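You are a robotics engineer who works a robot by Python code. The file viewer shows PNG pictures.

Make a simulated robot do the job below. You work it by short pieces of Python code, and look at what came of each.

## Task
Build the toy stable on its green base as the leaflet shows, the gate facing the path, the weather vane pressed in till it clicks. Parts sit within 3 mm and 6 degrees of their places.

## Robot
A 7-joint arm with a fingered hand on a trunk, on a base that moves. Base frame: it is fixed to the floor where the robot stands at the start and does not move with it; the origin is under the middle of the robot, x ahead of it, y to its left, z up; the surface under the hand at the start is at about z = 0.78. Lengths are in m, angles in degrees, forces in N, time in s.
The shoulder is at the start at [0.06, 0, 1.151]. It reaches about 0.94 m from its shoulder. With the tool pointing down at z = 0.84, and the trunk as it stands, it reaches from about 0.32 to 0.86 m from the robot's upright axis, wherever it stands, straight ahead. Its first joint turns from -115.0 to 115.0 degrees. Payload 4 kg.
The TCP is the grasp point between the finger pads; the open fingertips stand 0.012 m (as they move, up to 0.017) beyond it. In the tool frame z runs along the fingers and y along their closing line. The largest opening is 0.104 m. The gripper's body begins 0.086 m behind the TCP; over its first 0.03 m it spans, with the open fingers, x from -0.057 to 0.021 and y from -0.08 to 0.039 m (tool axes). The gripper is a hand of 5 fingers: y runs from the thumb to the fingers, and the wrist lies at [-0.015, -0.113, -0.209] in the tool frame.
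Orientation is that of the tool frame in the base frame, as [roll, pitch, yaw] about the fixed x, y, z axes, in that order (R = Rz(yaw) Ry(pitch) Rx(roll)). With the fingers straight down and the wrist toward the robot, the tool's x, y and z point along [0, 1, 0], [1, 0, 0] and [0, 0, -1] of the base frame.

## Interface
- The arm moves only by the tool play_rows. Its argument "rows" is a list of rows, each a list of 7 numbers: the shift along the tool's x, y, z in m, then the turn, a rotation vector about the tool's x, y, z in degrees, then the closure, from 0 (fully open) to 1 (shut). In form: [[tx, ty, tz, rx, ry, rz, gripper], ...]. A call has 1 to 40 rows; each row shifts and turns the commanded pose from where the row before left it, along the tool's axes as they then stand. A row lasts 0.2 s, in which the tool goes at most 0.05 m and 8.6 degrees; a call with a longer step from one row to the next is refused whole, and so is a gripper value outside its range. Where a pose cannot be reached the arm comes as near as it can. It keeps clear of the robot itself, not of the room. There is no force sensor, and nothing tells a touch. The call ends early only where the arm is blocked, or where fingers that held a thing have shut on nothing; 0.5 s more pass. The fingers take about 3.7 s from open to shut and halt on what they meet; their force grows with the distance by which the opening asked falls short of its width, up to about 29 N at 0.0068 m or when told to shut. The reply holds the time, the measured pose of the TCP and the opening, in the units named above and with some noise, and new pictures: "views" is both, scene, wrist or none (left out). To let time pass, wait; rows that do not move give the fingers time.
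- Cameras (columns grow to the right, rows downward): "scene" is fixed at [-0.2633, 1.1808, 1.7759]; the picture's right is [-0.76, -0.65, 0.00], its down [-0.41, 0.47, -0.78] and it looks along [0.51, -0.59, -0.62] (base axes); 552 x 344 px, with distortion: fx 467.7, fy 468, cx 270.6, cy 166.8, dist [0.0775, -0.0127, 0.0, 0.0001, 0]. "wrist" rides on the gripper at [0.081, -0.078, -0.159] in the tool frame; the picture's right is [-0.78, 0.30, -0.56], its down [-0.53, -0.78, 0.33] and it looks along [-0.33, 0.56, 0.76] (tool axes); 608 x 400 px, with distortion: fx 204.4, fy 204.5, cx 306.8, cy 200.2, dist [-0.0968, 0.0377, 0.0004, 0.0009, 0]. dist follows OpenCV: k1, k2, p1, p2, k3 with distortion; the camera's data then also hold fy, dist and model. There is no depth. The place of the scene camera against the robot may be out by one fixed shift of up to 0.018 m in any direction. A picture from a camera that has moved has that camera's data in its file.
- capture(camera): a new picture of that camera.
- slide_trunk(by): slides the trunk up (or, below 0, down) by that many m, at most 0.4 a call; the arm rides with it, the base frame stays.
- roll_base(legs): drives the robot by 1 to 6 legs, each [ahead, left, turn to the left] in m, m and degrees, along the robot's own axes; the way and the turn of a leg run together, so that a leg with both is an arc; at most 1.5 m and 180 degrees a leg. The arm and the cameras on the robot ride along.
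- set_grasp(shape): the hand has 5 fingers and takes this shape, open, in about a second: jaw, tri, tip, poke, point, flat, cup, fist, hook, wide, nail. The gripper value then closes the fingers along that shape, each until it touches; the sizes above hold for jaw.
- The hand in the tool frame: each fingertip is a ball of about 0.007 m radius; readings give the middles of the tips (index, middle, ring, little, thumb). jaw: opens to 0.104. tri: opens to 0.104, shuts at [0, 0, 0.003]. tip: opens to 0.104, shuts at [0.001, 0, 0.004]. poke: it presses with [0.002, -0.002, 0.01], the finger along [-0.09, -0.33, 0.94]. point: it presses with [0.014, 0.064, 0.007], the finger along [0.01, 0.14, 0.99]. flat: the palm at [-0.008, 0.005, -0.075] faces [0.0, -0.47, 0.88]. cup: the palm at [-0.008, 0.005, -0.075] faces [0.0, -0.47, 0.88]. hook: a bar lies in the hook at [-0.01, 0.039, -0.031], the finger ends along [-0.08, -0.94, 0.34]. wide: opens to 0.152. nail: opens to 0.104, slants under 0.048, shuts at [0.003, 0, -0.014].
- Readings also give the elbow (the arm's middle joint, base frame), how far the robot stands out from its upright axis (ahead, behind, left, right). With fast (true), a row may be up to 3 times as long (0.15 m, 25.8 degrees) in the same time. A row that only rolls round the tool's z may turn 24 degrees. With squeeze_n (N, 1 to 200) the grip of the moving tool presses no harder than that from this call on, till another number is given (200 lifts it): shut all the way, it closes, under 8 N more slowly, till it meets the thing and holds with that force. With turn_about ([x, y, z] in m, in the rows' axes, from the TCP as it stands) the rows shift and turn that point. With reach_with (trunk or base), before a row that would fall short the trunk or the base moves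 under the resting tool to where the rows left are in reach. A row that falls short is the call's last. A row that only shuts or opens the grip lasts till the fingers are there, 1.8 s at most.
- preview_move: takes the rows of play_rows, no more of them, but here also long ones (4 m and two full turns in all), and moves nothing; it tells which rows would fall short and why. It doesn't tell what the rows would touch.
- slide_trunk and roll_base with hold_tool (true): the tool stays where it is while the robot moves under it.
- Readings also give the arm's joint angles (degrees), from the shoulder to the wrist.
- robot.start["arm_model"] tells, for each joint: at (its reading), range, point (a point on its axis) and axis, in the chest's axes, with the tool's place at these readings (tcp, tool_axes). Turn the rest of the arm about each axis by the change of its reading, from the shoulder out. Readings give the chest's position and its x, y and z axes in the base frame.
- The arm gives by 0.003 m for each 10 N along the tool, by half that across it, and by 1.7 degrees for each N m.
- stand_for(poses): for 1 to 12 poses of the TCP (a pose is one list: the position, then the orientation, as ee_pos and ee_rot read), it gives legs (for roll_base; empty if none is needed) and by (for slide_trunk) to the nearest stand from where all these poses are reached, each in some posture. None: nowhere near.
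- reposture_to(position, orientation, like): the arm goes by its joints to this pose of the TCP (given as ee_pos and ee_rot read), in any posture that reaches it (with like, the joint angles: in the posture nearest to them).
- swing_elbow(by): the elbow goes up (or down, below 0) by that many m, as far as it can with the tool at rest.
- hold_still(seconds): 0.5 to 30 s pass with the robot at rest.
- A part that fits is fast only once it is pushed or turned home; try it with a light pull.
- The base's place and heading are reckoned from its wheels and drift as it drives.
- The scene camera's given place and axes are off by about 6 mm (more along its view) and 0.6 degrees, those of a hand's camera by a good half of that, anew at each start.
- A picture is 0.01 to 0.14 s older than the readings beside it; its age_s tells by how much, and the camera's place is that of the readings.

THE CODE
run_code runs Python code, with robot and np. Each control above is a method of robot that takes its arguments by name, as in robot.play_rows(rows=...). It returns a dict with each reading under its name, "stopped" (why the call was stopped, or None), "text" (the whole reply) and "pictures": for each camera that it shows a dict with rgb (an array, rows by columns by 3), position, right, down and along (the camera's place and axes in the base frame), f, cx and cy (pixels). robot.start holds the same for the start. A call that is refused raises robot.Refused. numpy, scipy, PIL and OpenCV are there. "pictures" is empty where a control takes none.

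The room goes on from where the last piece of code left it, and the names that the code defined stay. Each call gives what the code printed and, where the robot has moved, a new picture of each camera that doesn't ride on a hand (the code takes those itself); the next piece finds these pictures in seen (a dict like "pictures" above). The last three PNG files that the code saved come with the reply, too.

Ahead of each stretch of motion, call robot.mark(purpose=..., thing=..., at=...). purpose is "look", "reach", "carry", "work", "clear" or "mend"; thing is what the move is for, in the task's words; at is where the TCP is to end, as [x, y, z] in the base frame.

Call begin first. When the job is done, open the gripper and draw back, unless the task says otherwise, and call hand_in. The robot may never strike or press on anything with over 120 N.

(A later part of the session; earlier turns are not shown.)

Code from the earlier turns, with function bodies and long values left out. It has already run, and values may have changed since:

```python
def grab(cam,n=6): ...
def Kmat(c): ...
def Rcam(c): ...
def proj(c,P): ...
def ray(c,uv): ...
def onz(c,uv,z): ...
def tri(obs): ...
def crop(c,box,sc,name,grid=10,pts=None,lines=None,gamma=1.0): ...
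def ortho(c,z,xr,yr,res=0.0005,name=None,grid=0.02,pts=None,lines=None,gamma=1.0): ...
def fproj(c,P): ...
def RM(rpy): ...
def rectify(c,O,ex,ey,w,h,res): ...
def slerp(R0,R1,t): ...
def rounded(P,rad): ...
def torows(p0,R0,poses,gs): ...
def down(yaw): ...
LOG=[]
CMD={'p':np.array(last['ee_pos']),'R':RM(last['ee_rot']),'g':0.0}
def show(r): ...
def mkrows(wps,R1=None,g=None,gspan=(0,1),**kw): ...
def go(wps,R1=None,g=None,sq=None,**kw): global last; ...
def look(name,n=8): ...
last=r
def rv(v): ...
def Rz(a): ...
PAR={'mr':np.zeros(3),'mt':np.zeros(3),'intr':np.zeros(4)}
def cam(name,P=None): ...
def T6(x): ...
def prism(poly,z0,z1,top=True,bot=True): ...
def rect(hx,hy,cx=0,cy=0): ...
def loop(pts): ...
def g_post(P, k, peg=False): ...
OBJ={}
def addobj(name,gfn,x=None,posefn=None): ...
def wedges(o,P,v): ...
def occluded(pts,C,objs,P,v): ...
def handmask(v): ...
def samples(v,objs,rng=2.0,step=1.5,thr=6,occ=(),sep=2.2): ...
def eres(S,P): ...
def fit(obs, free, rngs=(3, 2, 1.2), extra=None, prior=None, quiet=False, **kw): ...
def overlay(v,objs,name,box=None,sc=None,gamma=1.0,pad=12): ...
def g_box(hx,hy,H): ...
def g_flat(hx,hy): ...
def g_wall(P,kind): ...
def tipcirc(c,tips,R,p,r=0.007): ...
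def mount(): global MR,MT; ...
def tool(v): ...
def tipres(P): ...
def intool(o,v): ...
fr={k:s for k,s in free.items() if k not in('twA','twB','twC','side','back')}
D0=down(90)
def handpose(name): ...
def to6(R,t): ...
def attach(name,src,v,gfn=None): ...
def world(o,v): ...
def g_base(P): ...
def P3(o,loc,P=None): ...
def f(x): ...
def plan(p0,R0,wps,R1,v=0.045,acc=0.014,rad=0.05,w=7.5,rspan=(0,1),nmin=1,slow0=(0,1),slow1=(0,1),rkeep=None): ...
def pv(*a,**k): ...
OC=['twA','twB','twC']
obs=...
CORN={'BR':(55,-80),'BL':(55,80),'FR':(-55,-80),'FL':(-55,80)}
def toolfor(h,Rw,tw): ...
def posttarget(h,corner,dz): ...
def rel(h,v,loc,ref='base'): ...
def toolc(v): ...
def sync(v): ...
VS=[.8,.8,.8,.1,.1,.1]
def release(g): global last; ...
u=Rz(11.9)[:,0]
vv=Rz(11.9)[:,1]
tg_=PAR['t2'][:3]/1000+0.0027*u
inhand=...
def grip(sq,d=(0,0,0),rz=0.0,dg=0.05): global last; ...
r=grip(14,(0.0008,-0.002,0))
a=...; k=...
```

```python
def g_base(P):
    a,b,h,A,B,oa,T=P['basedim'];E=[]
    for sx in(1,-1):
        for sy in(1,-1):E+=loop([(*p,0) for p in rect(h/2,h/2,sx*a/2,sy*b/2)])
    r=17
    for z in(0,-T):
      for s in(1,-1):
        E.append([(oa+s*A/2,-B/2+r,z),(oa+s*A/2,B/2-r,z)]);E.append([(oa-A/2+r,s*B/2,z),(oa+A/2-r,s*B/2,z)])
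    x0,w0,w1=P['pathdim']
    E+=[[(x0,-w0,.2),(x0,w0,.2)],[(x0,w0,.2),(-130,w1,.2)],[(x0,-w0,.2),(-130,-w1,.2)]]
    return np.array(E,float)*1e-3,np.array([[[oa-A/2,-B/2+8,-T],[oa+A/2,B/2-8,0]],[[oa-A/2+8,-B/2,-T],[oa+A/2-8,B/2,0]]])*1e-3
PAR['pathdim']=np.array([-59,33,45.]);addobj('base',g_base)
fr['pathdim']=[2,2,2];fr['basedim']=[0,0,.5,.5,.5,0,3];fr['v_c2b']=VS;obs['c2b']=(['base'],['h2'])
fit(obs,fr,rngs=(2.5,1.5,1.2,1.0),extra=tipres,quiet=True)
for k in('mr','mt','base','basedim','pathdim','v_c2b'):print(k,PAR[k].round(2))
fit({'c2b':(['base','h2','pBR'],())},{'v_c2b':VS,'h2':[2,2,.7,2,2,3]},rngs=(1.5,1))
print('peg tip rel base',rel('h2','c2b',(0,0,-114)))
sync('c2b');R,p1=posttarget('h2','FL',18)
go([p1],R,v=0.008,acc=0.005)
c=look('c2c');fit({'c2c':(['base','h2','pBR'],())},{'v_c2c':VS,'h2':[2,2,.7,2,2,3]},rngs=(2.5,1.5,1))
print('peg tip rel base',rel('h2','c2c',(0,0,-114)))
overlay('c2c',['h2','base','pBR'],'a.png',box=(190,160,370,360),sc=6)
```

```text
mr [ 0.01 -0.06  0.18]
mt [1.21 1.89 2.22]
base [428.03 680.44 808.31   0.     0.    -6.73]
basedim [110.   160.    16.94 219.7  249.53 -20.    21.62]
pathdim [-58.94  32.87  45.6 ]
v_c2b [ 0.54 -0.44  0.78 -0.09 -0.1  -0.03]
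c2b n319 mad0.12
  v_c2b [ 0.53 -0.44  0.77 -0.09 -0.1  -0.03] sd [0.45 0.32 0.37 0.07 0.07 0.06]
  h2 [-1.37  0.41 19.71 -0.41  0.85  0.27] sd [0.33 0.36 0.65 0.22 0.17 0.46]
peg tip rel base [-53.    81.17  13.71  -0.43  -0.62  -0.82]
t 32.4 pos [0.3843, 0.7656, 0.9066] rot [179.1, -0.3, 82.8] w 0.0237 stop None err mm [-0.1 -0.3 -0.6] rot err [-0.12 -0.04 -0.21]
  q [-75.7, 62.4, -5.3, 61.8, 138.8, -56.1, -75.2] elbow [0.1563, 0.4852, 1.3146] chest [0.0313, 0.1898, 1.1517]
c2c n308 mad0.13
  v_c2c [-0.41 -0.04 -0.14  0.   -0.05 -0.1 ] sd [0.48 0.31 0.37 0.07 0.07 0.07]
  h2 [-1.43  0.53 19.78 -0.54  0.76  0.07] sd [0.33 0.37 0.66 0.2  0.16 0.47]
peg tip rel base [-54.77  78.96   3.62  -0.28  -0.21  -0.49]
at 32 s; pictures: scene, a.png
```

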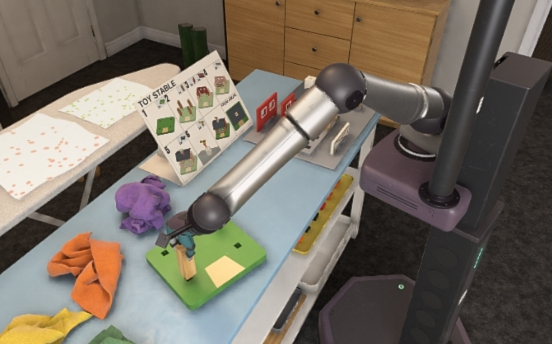

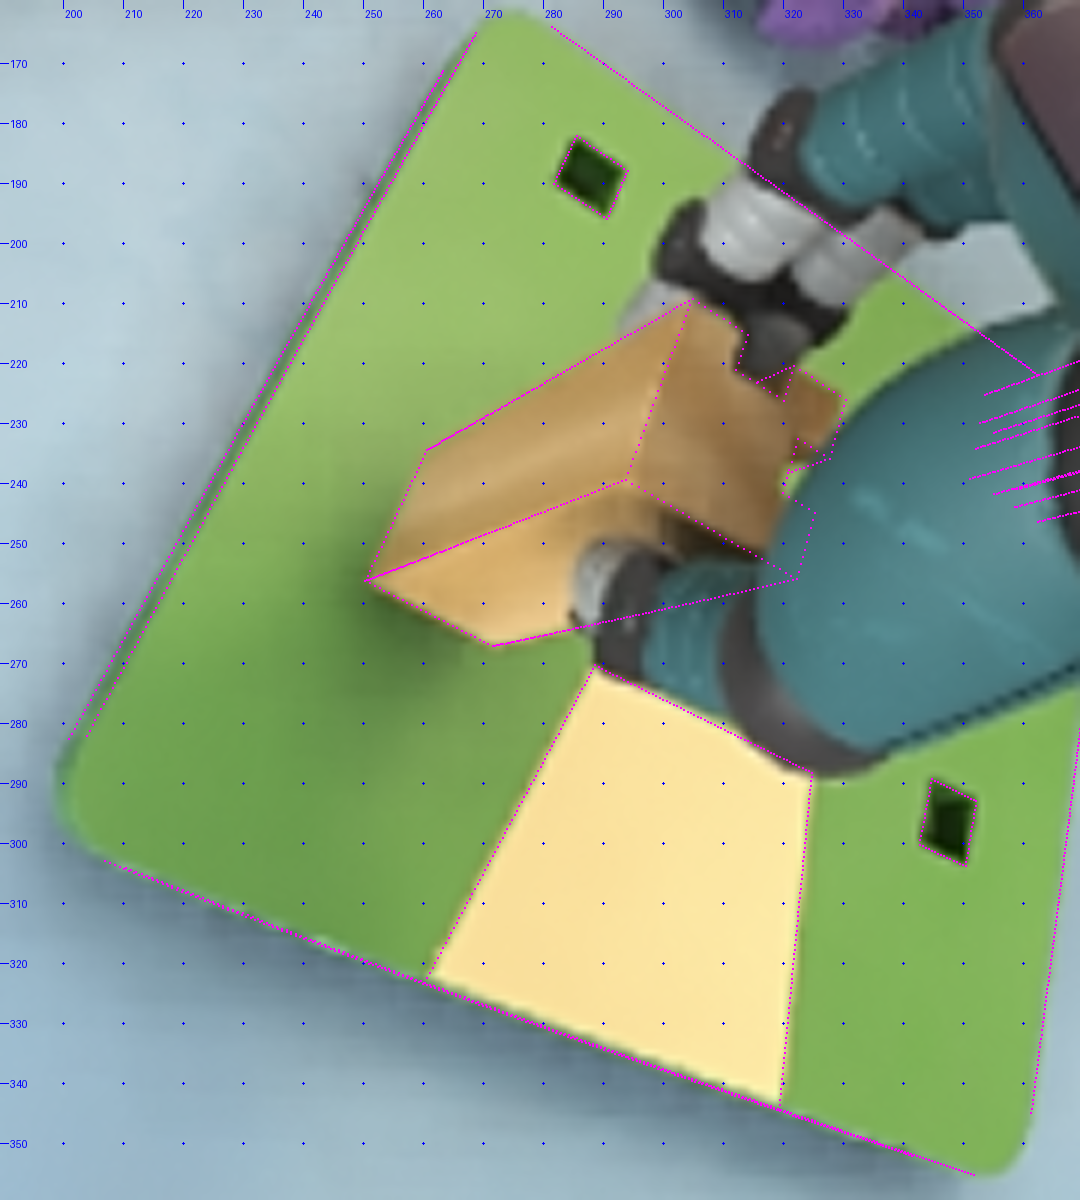

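```python
sync('c2c');R,p1=posttarget('h2','FL',17);_,p2=posttarget('h2','FL',-2.3)
go([p1,p2],R,rad=0.0005,v=0.006,acc=0.003,slow0=(0.004,0.002),rspan=(0,0.07))
c=look('c2d');fit({'c2d':(['base','h2','pBR'],())},{'v_c2d':VS,'h2':[2,2,3,2,2,3]},rngs=(2.5,1.5,1))
print('foot rel base',rel('h2','c2d',(0,0,-101)),'tool err',(toolc('c2d')[1]-CMD['p'])*1000)
overlay('c2d',['h2','base','pBR'],'a.png',box=(190,160,370,360),sc=5)
```

```text
t 34.2 pos [0.3843, 0.7657, 0.8893] rot [179.3, -0.6, 83.2] w 0.0227 stop None err mm [-0.1 -0.1  2.5] rot err [ 0.07  0.05 -0.  ]
  q [-75.4, 64.1, -4.9, 61.8, 138.0, -54.4, -74.1] elbow [0.1596, 0.488, 1.3055] chest [0.0313, 0.1897, 1.1517]
c2d n336 mad0.13
  v_c2d [-0.18 -0.71 -0.47 -0.04 -0.04 -0.1 ] sd [0.45 0.27 0.34 0.07 0.07 0.06]
  h2 [-1.94  0.8  19.08 -0.57 -0.32 -1.59] sd [0.85 0.81 2.04 0.73 0.71 0.52]
foot rel base [-54.45  80.08  -2.17  -0.01  -0.89  -1.71] tool err [-0.5894 -0.1168  1.2125]
at 34 s; pictures: scene, a.png
```

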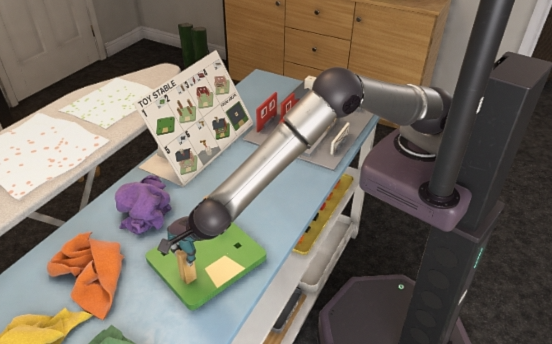

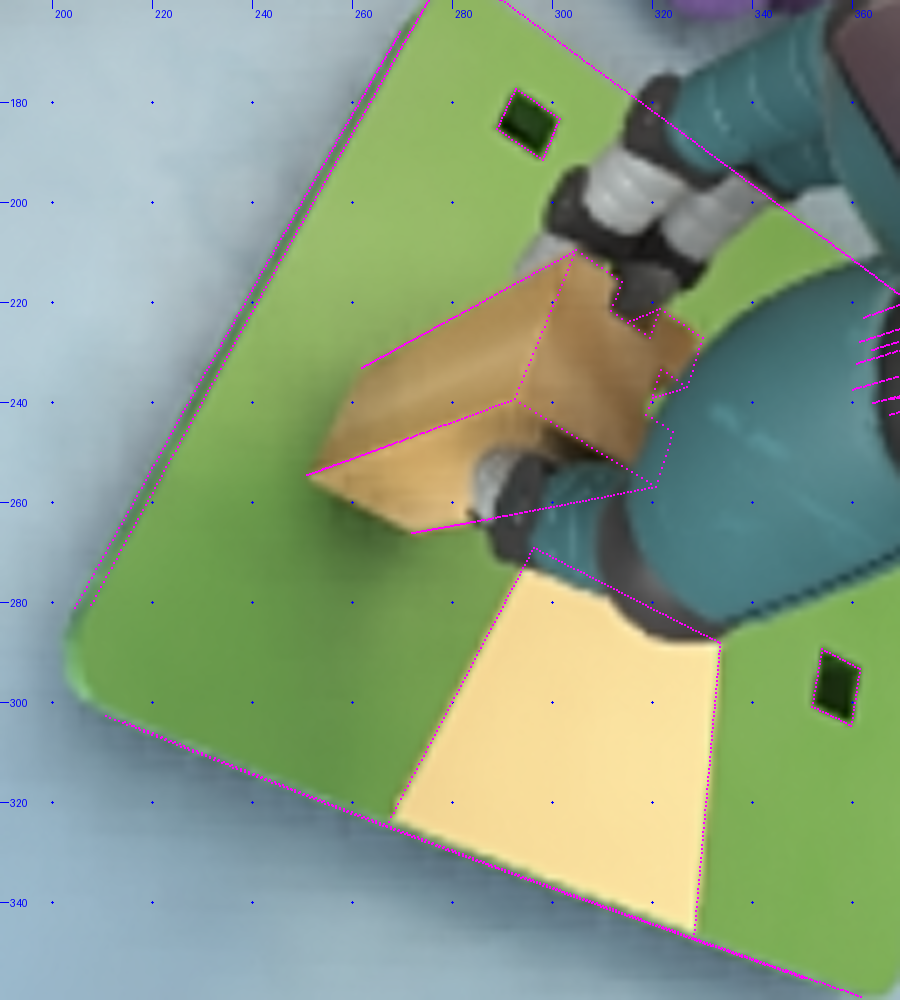

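```python
_gb=g_base
def g_base2(P):
    E,B=_gb(P);B=B.copy();B[:,1,2]=-0.004;return E,B
addobj('base',g_base2)
go([CMD['p']+Rz(-6.7)@[0.0008,0,0.0005]],Rz(1.6)@CMD['R'])
robot.mark(purpose='clear',thing='post in the front left hole',at=[float(x) for x in CMD['p']+[0,0,0.06]])
release(0.5)
def placed(o,src,corner,v,others):
    addobj(o,OBJ[src][0],[*P3('base',(*CORN[corner],99.8))*1000,0,0,PAR['base'][5]])
    look(v);fit({v:(['base',o]+others,())},{'v_'+v:VS,o:[2,2,2,.5,.5,2]},rngs=(2,1.5,1));print(o,'top rel base',rel(o,v,(0,0,0)))
    overlay(v,[o,'base']+others,'b.png',box=(190,160,370,360),sc=5)
placed('pFL','t2','FL','r2',['pBR'])
d=rel('pFL','r2',(0,0,0))
if abs(d[2]-100)<3 and np.hypot(d[0]+55,d[1]-80)<2:
    sync('r2');tg_=PAR['t2'][:3]/1000-0.068*vv+0.003*u;tg_[2]=0.889;print(tg_)
    robot.mark(purpose='reach',thing='third post',at=[float(x) for x in tg_])
    a=([CMD['p']+[0,0,0.08],tg_+[0,0,0.085],tg_],down(103.5),0.45);k=dict(rad=0.04,slow1=(0.035,0.015),rkeep=(0.04,0.05))
    if pv(*a,**k):
        go(*a,**k);c=look('p3g');PAR['t3'][:3]=PAR['t2'][:3]-68*vv
        fit({'p3g':(['t3','t4','tg','tray'],OC)},{'v_p3g':VS,'t3':[2,2,.5,.1,.1,2]},rngs=(3,2,1.2,1))
        print(inhand('t3','p3g'));overlay('p3g',['t3','t4'],'a.png',box=(170,130,460,380),sc=5)
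```

```text
t 34.9 pos [0.386, 0.7662, 0.8882] rot [179.4, -0.5, 84.9] w 0.0227 stop None err mm [0.8 0.5 0.9] rot err [-0.03  0.16  0.1 ]
  q [-75.1, 63.7, -4.7, 62.6, 137.3, -53.0, -75.1] elbow [0.1611, 0.4907, 1.3065] chest [0.0313, 0.1897, 1.1516]
t 36.4 pos [0.3857, 0.7662, 0.8882] rot [179.4, -0.5, 84.9] w 0.0524 stop None err mm [0.5 0.5 0.9] rot err [-0.03  0.16  0.1 ]
  q [-75.1, 63.6, -4.7, 62.6, 137.3, -53.0, -75.1] elbow [0.1587, 0.4891, 1.305] chest [0.0313, 0.1898, 1.1517]
r2 n341 mad0.17
  v_r2 [ 0.36 -0.03  0.61 -0.07 -0.14 -0.09] sd [0.45 0.28 0.35 0.06 0.07 0.06]
  pFL [383.4  766.09 907.7    0.26   0.1   -6.86] sd [0.5  0.48 0.88 0.21 0.21 0.44]
pFL top rel base [-54.35  79.83  99.39   0.25   0.13  -0.13]
[ 0.5269 -0.0086  0.889 ]
25 rows: every row is in reach

t 42.1 pos [0.5282, -0.0098, 0.8878] rot [-179.9, -0.2, 103.4] w 0.056 stop None err mm [ 1.3 -1.2 -1.2] rot err [ 0.17  0.14 -0.1 ]
  q [-6.6, 62.0, -55.8, 108.3, 109.8, 65.4, -121.1] elbow [0.3856, 0.2209, 1.3176] chest [0.0334, 0.1877, 1.1531]
p3g n463 mad0.18
  v_p3g [ 1.11 -0.14  0.71 -0.03 -0.07  0.07] sd [0.2  0.25 0.21 0.05 0.05 0.03]
  t3 [524.24  -9.34 908.73  -0.04   0.03  12.43] sd [0.27 0.23 0.42 0.08 0.09 0.36]
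[-3.74  0.2  20.47 -0.17 -0.01 -1.01]
at 42 s; pictures: scene, b.png, a.png
```

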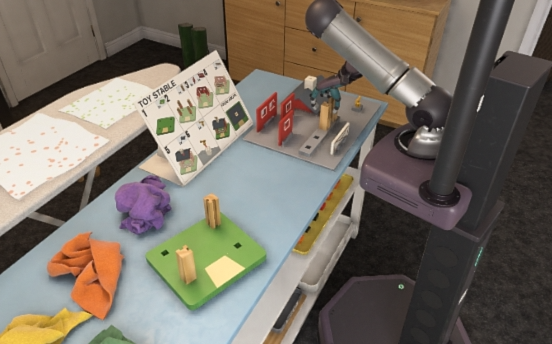

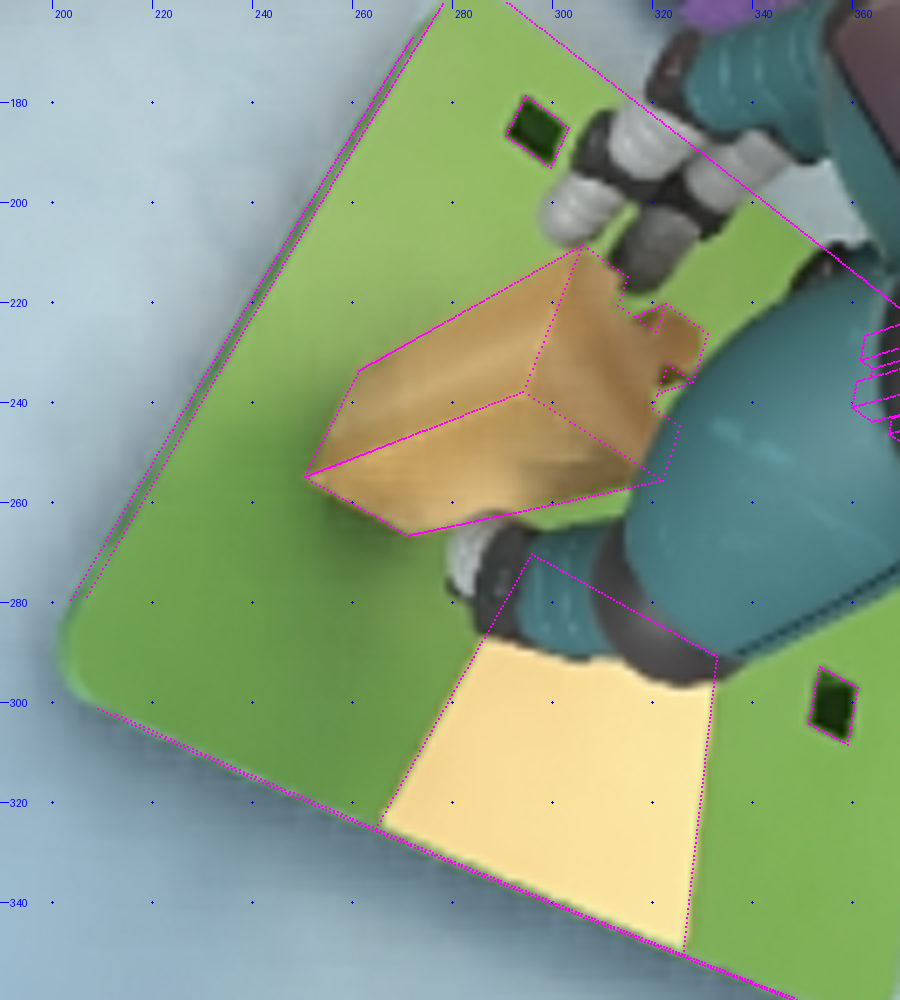

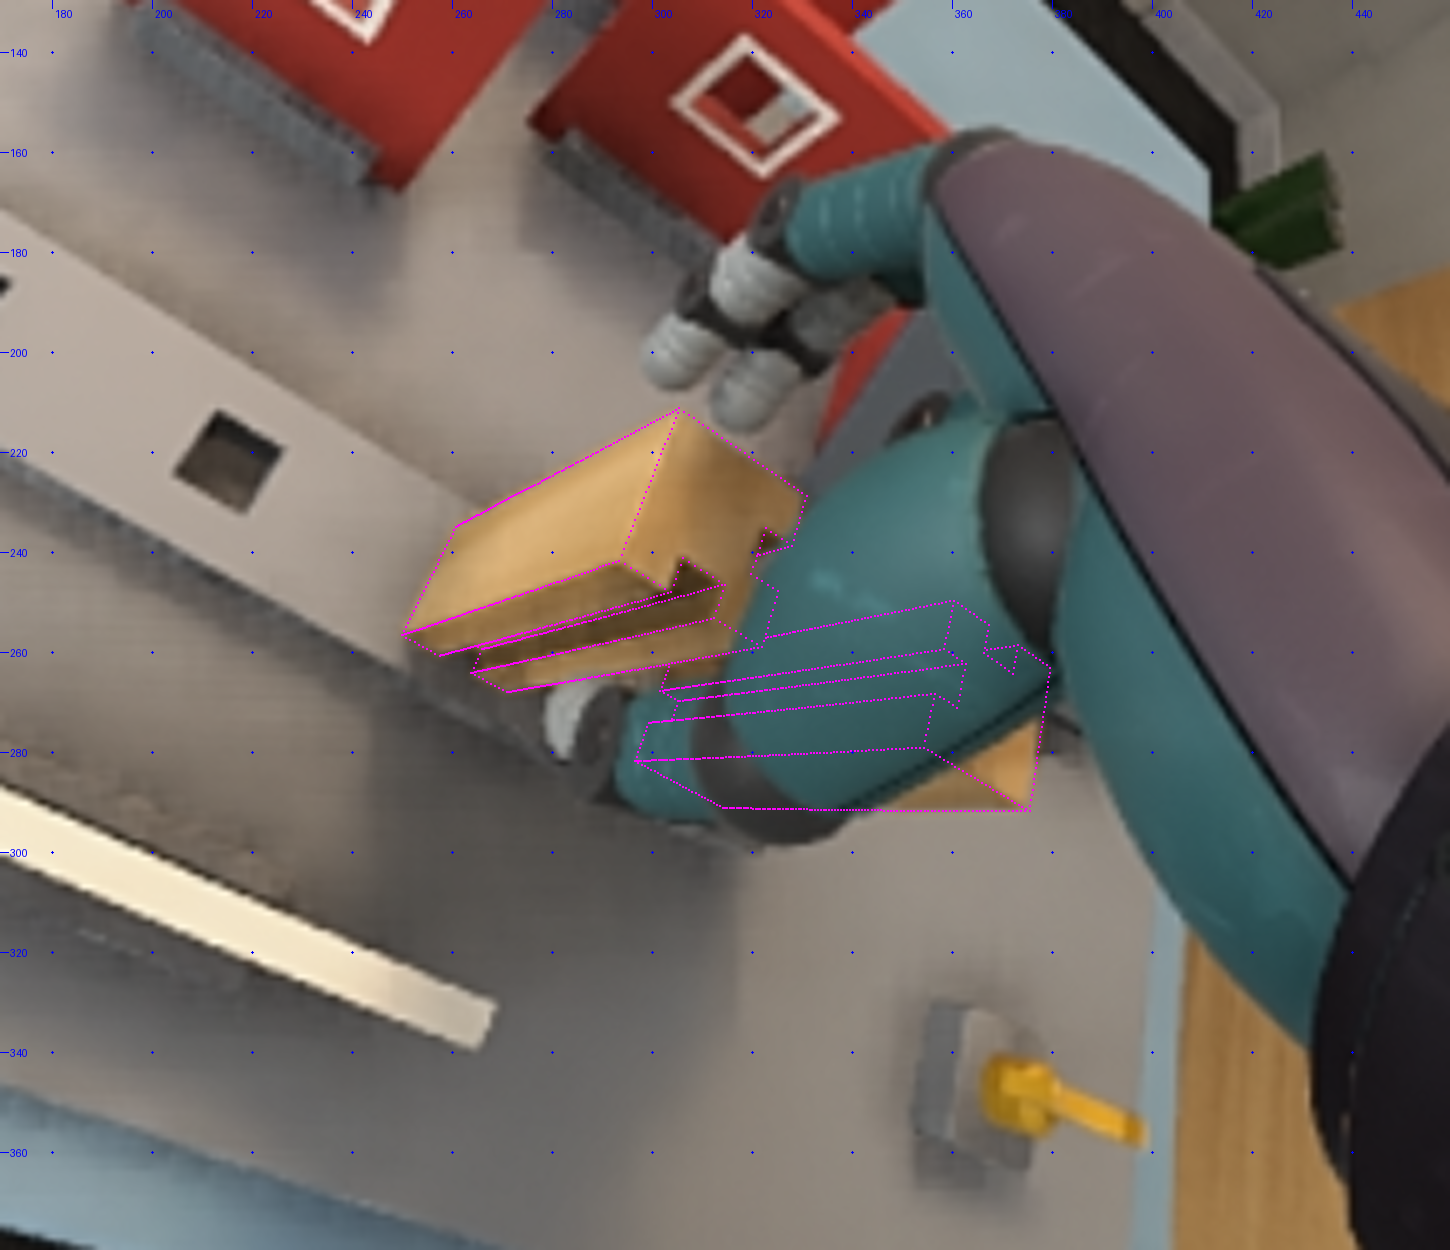

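```python
sync('p3g');r=grip(14)
c=look('p3c');attach('h3','t3','p3c')
fit({'p3c':(['h3','t4','tg','tray'],OC)},{'v_p3c':VS,'h3':[3,3,1,2,2,3]},rngs=(2.5,1.5,1))
overlay('p3c',['h3'],'b.png',pad=25)
if 0.018<r['width']<0.033:
    sync('p3c');R,p=posttarget('h3','BL',22)
    robot.mark(purpose='carry',thing='post to the back left hole of the green base',at=[float(x) for x in p-[0,0,0.022]])
    a=([CMD['p']+[0,0,0.09],[0.505,0.45,1.035],[p[0],p[1],1.035],p],R);k=dict(rad=[0.055,0.1,0.07],slow0=(0.02,0.012),slow1=(0.015,0.01),rkeep=(0.04,0.05))
    if pv(*a,**k):
        go(*a,**k);c=look('c3b')
        fit({'c3b':(['base','h3','pBR','pFL'],())},{'v_c3b':VS,'h3':[2,2,.7,2,2,3]},rngs=(3,2,1.5,1))
        print('peg tip rel base',rel('h3','c3b',(0,0,-114)))
        overlay('c3b',['h3','base','pBR','pFL'],'a.png',box=(150,160,440,400),sc=5)
```

```text
t 44.3 pos [0.5281, -0.0097, 0.8875] rot [-179.9, -0.2, 103.4] w 0.024 stop None err mm [ 0.2 -1.1 -0.8] rot err [ 0.04  0.06 -0.04]
  q [-6.6, 62.0, -55.8, 108.3, 109.8, 65.3, -121.1] elbow [0.3856, 0.2209, 1.3176] chest [0.0333, 0.1877, 1.1531]
  tips [[0.0083, 0.0183, 0.0039], [-0.0076, 0.0175, 0.0041], [-0.0003, -0.0203, 0.0027]]
p3c n509 mad0.13
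  v_p3c [ 1.18 -0.27  0.77 -0.01 -0.09  0.07] sd [0.2  0.26 0.19 0.05 0.05 0.03]
  h3 [-2.38  0.57 21.41 -0.33  0.93 -1.93] sd [0.41 0.39 0.82 0.21 0.22 0.41]
26 rows: every row is in reach

t 50.0 pos [0.4932, 0.7535, 0.9086] rot [179.0, -0.2, 85.5] w 0.0228 stop None err mm [-1.5  0.7 -0.9] rot err [-0.14 -0.06  0.3 ]
  q [-89.6, 90.4, -84.8, 53.6, 58.9, 57.6, 50.3] elbow [0.0832, 0.5391, 1.1446] chest [0.0317, 0.1897, 1.1503]
c3b n551 mad0.21
  v_c3b [ 0.77 -1.54  0.78  0.18  0.02 -0.09] sd [0.28 0.16 0.23 0.04 0.07 0.04]
  h3 [-2.63 -0.05 21.49 -0.2   0.71 -1.93] sd [0.37 0.32 0.61 0.2  0.24 0.5 ]
peg tip rel base [53.46 79.71  7.12  0.11 -0.22  0.25]
at 50 s; pictures: scene, b.png, a.png
```

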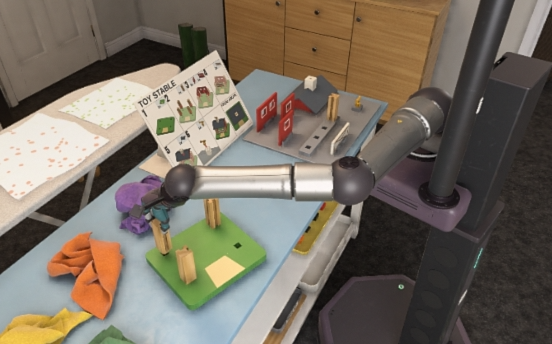

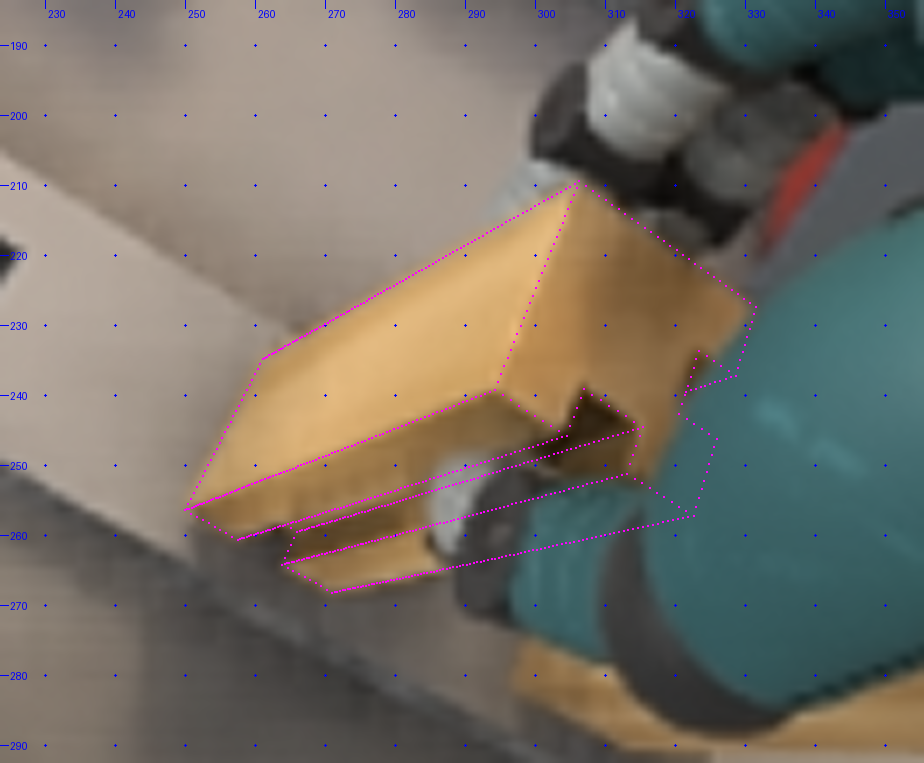

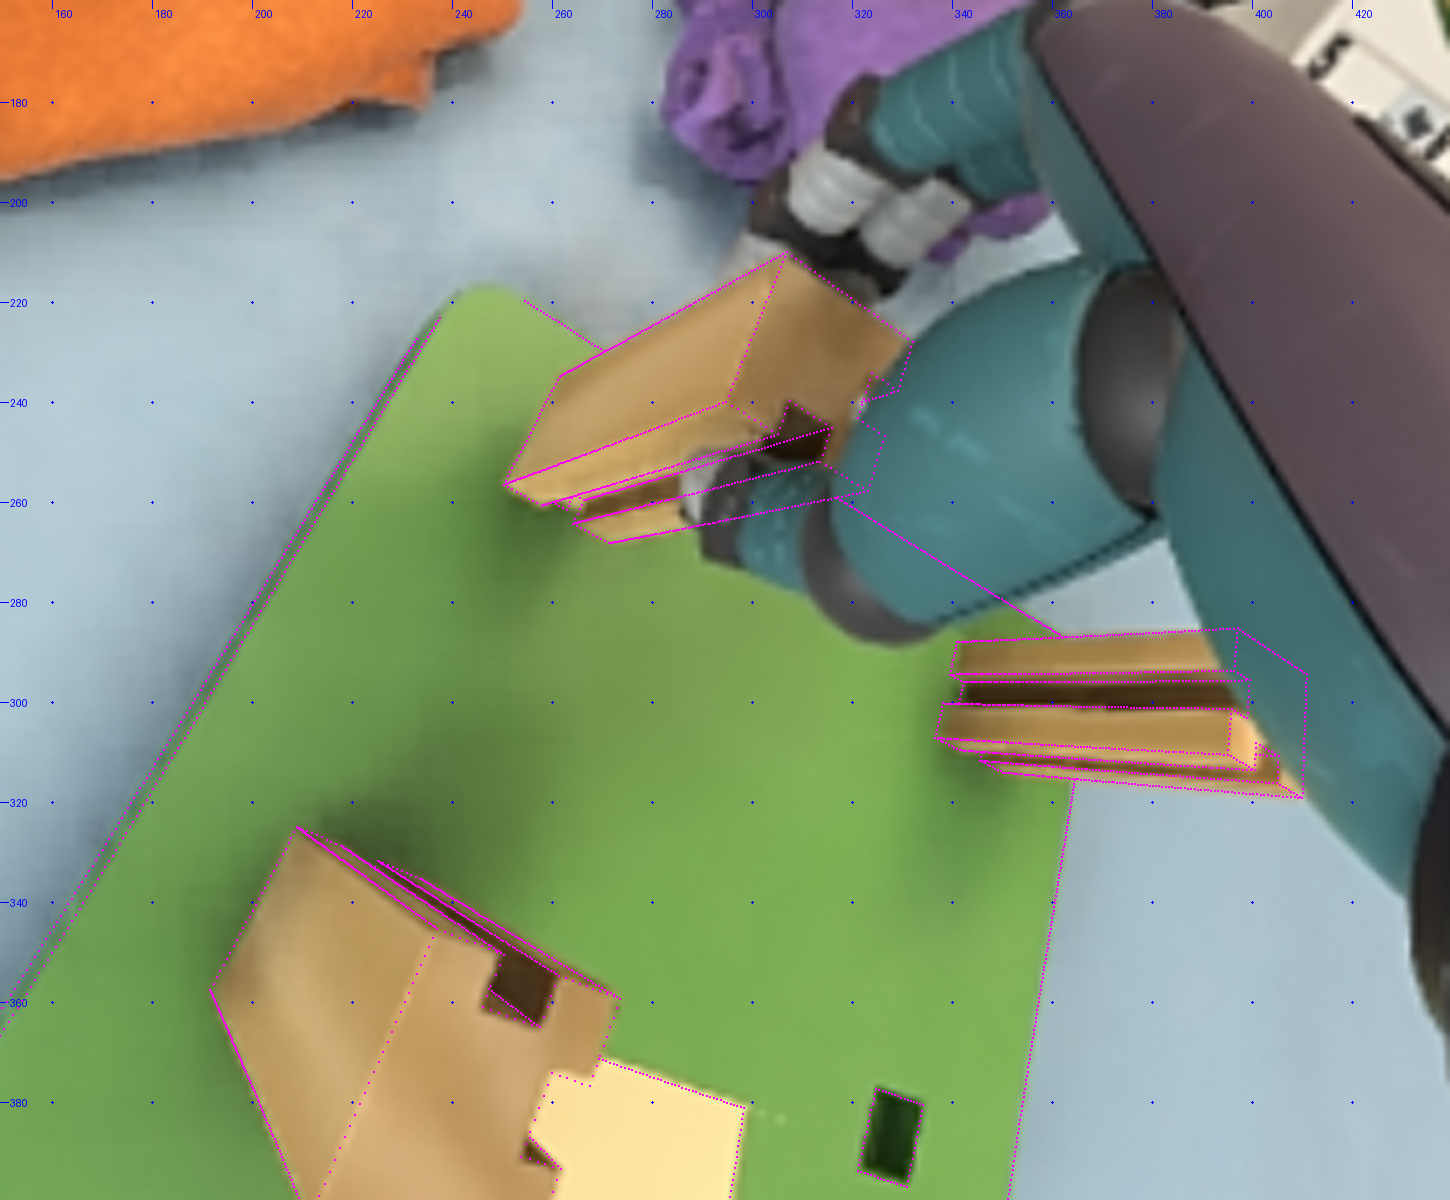

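```python
obsB={'W1':(['base'],()),'c1a':(['base'],['h1']),'c1b':(['base'],['h1']),'r1':(['base','pBR'],()),'c2b':(['base'],['h2']),'r2':(['base','pFL'],()),'c3b':(['base','h3','pBR','pFL'],())}
frB={'v_'+v:VS for v in obsB};frB.update({'pBR':[1,1,1,.1,.1,2],'pFL':[1,1,1,.1,.1,2],'h3':[2,2,.7,2,2,3],'postdim':[.5,.5,.5,1],'pathdim':[1,1,1]})
PAR['pFL'][3:5]=0;PAR['pBR'][3:5]=0
fit(obsB,frB,rngs=(1.5,1.2,1))
for o in('pBR','pFL'):print(o,rel(o,'c3b',(0,0,0)))
print('peg tip rel base',rel('h3','c3b',(0,0,-114)))
```

```text
W1 n131 mad0.10 | c1a n442 mad0.10 | c1b n494 mad0.10 | r1 n616 mad0.10 | c2b n217 mad0.11 | r2 n334 mad0.19 | c3b n594 mad0.19
  v_W1 [-0.18  0.06 -0.09  0.01  0.02 -0.  ] sd [0.59 0.6  0.72 0.07 0.08 0.09]
  v_c1a [-0.15  0.17 -0.01  0.04 -0.01  0.  ] sd [0.43 0.38 0.19 0.07 0.08 0.04]
  v_c1b [-0.54 -0.64 -0.1  -0.03  0.04  0.04] sd [0.35 0.34 0.13 0.07 0.07 0.03]
  v_r1 [-0.06  0.49 -0.43  0.08 -0.   -0.01] sd [0.29 0.29 0.12 0.06 0.07 0.03]
  v_c2b [ 0.55 -0.45  0.77 -0.09 -0.1  -0.03] sd [0.45 0.32 0.37 0.07 0.07 0.06]
  v_r2 [ 0.15 -0.09  0.63 -0.06 -0.15 -0.08] sd [0.41 0.26 0.33 0.06 0.07 0.06]
  v_c3b [ 0.08 -0.67  0.04  0.02  0.01 -0.05] sd [0.37 0.26 0.31 0.06 0.07 0.06]
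  pBR [473.63 594.62 907.4    0.     0.03  -5.97] sd [0.22 0.32 0.53 0.09 0.08 0.39]
  pFL [382.91 766.9  907.84  -0.07   0.03  -5.6 ] sd [0.17 0.21 0.43 0.08 0.08 0.3 ]
  h3 [-2.78  0.01 21.46 -0.11  0.7  -1.96] sd [0.39 0.33 0.62 0.21 0.26 0.5 ]
  postdim [29.67  9.26  6.36 99.85] sd [0.09 0.17 0.12 0.5 ]
  pathdim [-58.94  32.89  45.57] sd [0.05 0.06 0.11]
pBR [ 55.34 -79.88  99.09  -0.     0.03   0.76]
pFL [-54.93  80.58  99.54  -0.07   0.02   1.13]
peg tip rel base [52.73 80.08  6.61  0.04 -0.26  0.27]
at 50 s; pictures: none, as the robot has not moved
```

```python
def seat_post(h,corner,v0,tag,others):
    e=rel(h,v0,(0,0,-114))[:2]-CORN[corner];v=v0
    if np.abs(e).max()>1.2:
        sync(v0);R,p1=posttarget(h,corner,18);go([p1],R,v=0.008,acc=0.004)
        v=tag+'c';look(v);fit({v:(['base',h]+others,())},{'v_'+v:VS,h:[2,2,.7,2,2,3]},rngs=(2.5,1.5,1))
        print('peg tip rel base',rel(h,v,(0,0,-114)));e=rel(h,v,(0,0,-114))[:2]-CORN[corner]
        if np.abs(e).max()>1.5:return False
    sync(v);z=rel(h,v,(0,0,-100))[2];R,p1=posttarget(h,corner,max(17,z-2));_,p2=posttarget(h,corner,-1.5)
    go([p1,p2],R,rad=0.0005,v=0.006,acc=0.003,slow0=(0.004,0.002),rspan=(0,0.07))
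    v=tag+'d';look(v);fit({v:(['base',h]+others,())},{'v_'+v:VS,h:[2,2,3,2,2,3]},rngs=(2.5,1.5,1))
    print('foot rel base',rel(h,v,(0,0,-100)),'tool err',(toolc(v)[1]-CMD['p'])*1000)
    overlay(v,[h,'base']+others,'a.png',box=(150,140,440,400),sc=5);return True
seat_post('h3','BL','c3b','c3',['pBR','pFL'])
```

```text
t 50.9 pos [0.495, 0.7527, 0.905] rot [179.2, -0.2, 85.0] w 0.0228 stop None err mm [-0.1 -0.5  0.3] rot err [ 0.08 -0.11 -0.23]
  q [-89.1, 90.7, -84.8, 53.0, 58.8, 57.8, 50.9] elbow [0.0849, 0.5366, 1.1463] chest [0.0317, 0.1897, 1.1503]
c3c n633 mad0.20
  v_c3c [-0.35  0.63 -0.7  -0.05  0.05 -0.  ] sd [0.2  0.15 0.21 0.04 0.06 0.03]
  h3 [-2.86  0.04 21.47 -0.11  0.67 -2.  ] sd [0.37 0.34 0.61 0.2  0.24 0.52]
peg tip rel base [54.95 79.5   3.84 -0.04 -0.27 -0.23]
t 52.4 pos [0.4969, 0.7518, 0.8867] rot [179.5, -0.4, 85.5] w 0.0228 stop None err mm [ 1.8 -1.4  1.5] rot err [0.31 0.14 0.23]
  q [-88.6, 91.9, -83.5, 52.5, 59.2, 56.1, 51.1] elbow [0.0865, 0.5369, 1.1389] chest [0.0317, 0.1897, 1.1503]
c3d n683 mad0.19
  v_c3d [ 0.21  0.78 -0.8  -0.07 -0.02  0.02] sd [0.17 0.13 0.18 0.03 0.05 0.03]
  h3 [-2.88 -0.06 21.41 -0.2   0.55 -2.  ] sd [0.65 0.57 1.26 0.25 0.31 0.65]
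foot rel base [55.41 80.11 -0.82  0.14  0.08  0.21] tool err [0.5016 0.0058 0.8884]
at 52 s; pictures: scene, a.png
```

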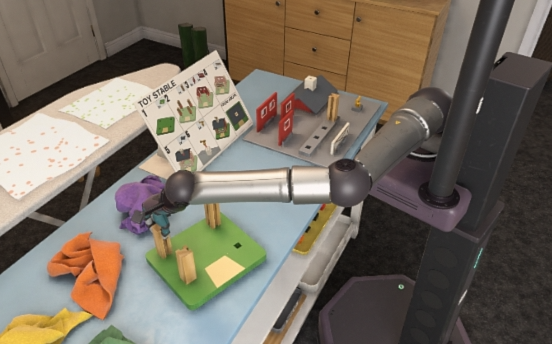

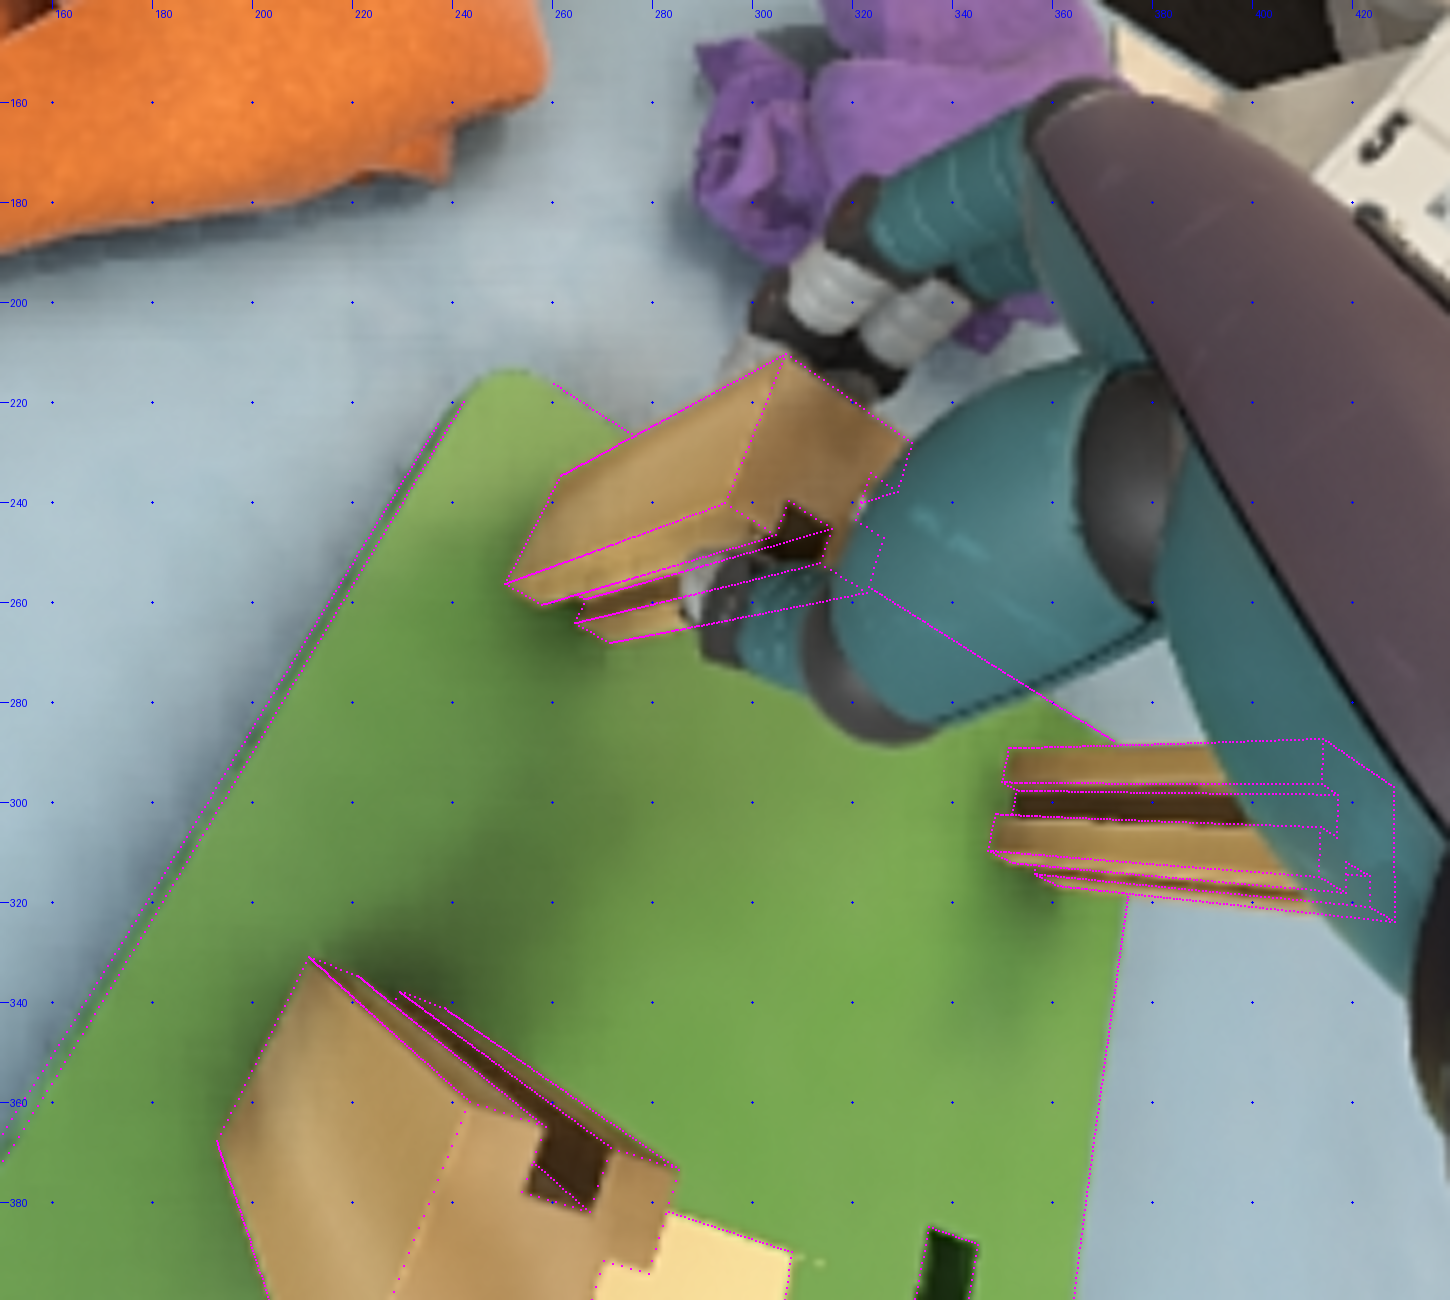

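```python
robot.mark(purpose='clear',thing='post in the back left hole',at=[float(x) for x in CMD['p']+[0,0,0.065]])
release(0.5)
placed('pBL','t3','BL','r3',['pBR','pFL'])
d=rel('pBL','r3',(0,0,0))
if abs(d[2]-100)<3 and np.hypot(d[0]-55,d[1]-80)<2:
    sync('r3');go([CMD['p']+[0,0,0.07]],g=0.45)
    tg_=PAR['t2'][:3]/1000-0.136*vv+0.001*u;tg_[2]=0.889;print(tg_)
    robot.mark(purpose='reach',thing='fourth post',at=[float(x) for x in tg_])
    r=robot.swing_elbow(by=0.15);show(r)
    a=([tg_+[0,0,0.085],tg_],down(103),0.45);k=dict(rad=0.04,slow1=(0.035,0.015),rkeep=(0.0,0.05))
    if pv(*a,**k):
        go(*a,**k);c=look('p4g');PAR['t4'][:3]=PAR['t2'][:3]-136*vv
        fit({'p4g':(['t4','tg','tray'],OC)},{'v_p4g':VS,'t4':[2,2,.5,.1,.1,2]},rngs=(3,2,1.2,1))
        print(inhand('t4','p4g'));overlay('p4g',['t4'],'a.png',box=(100,60,460,390),sc=4)
```

```text
t 53.9 pos [0.4969, 0.7517, 0.8866] rot [179.5, -0.4, 85.5] w 0.0523 stop None err mm [ 1.8 -1.5  1.4] rot err [0.31 0.14 0.23]
  q [-88.6, 91.9, -83.4, 52.5, 59.2, 56.0, 51.2] elbow [0.0865, 0.5369, 1.1389] chest [0.0316, 0.1897, 1.1503]
r3 n714 mad0.19
  v_r3 [ 0.25  0.77 -0.84 -0.08 -0.02  0.02] sd [0.17 0.13 0.18 0.03 0.05 0.03]
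  pBL [492.29 753.43 907.59   0.13   0.03  -5.95] sd [0.41 0.43 0.85 0.19 0.21 0.6 ]
pBL top rel base [55.27 80.02 99.28  0.13  0.05  0.78]
t 55.5 pos [0.4954, 0.7538, 0.9547] rot [179.5, -0.4, 85.5] w 0.056 stop None err mm [-0.3  0.7 -1.3] rot err [ 0.06 -0.01  0.02]
  q [-89.1, 86.3, -86.1, 53.4, 58.0, 60.7, 48.0] elbow [0.0865, 0.5336, 1.174] chest [0.0312, 0.1903, 1.1521]
[ 0.5389 -0.0755  0.889 ]
t 57.9 pos [0.4949, 0.754, 0.9552] rot [179.7, -0.4, 85.4] w 0.0562 stop None err mm [-0.8  0.9 -0.8] rot err [ 0.08  0.19 -0.08]
  q [-65.9, 61.9, -7.5, 53.2, -35.1, 54.4, 86.3] elbow [0.206, 0.4684, 1.3129] chest [0.0338, 0.1903, 1.1527]
25 rows: every row is in reach

t 63.3 pos [0.5362, -0.077, 0.8906] rot [-180.0, 0.2, 102.7] w 0.0562 stop None err mm [-2.7 -1.5  1.6] rot err [-0.19 -0.04 -0.3 ]
  q [12.0, 55.6, -40.9, 98.9, -83.2, -55.9, 58.6] elbow [0.3639, 0.1258, 1.348] chest [0.0329, 0.1869, 1.1525]
p4g n504 mad0.12
  v_p4g [ 0.25  0.98 -0.29  0.09 -0.07  0.09] sd [0.21 0.38 0.27 0.06 0.05 0.03]
  t4 [537.86 -74.87 908.8   -0.03  -0.05  12.59] sd [0.29 0.31 0.43 0.09 0.09 0.35]
[ 1.77  0.03 18.45  0.24 -0.1  -0.18]
at 63 s; pictures: scene, b.png, a.png
```

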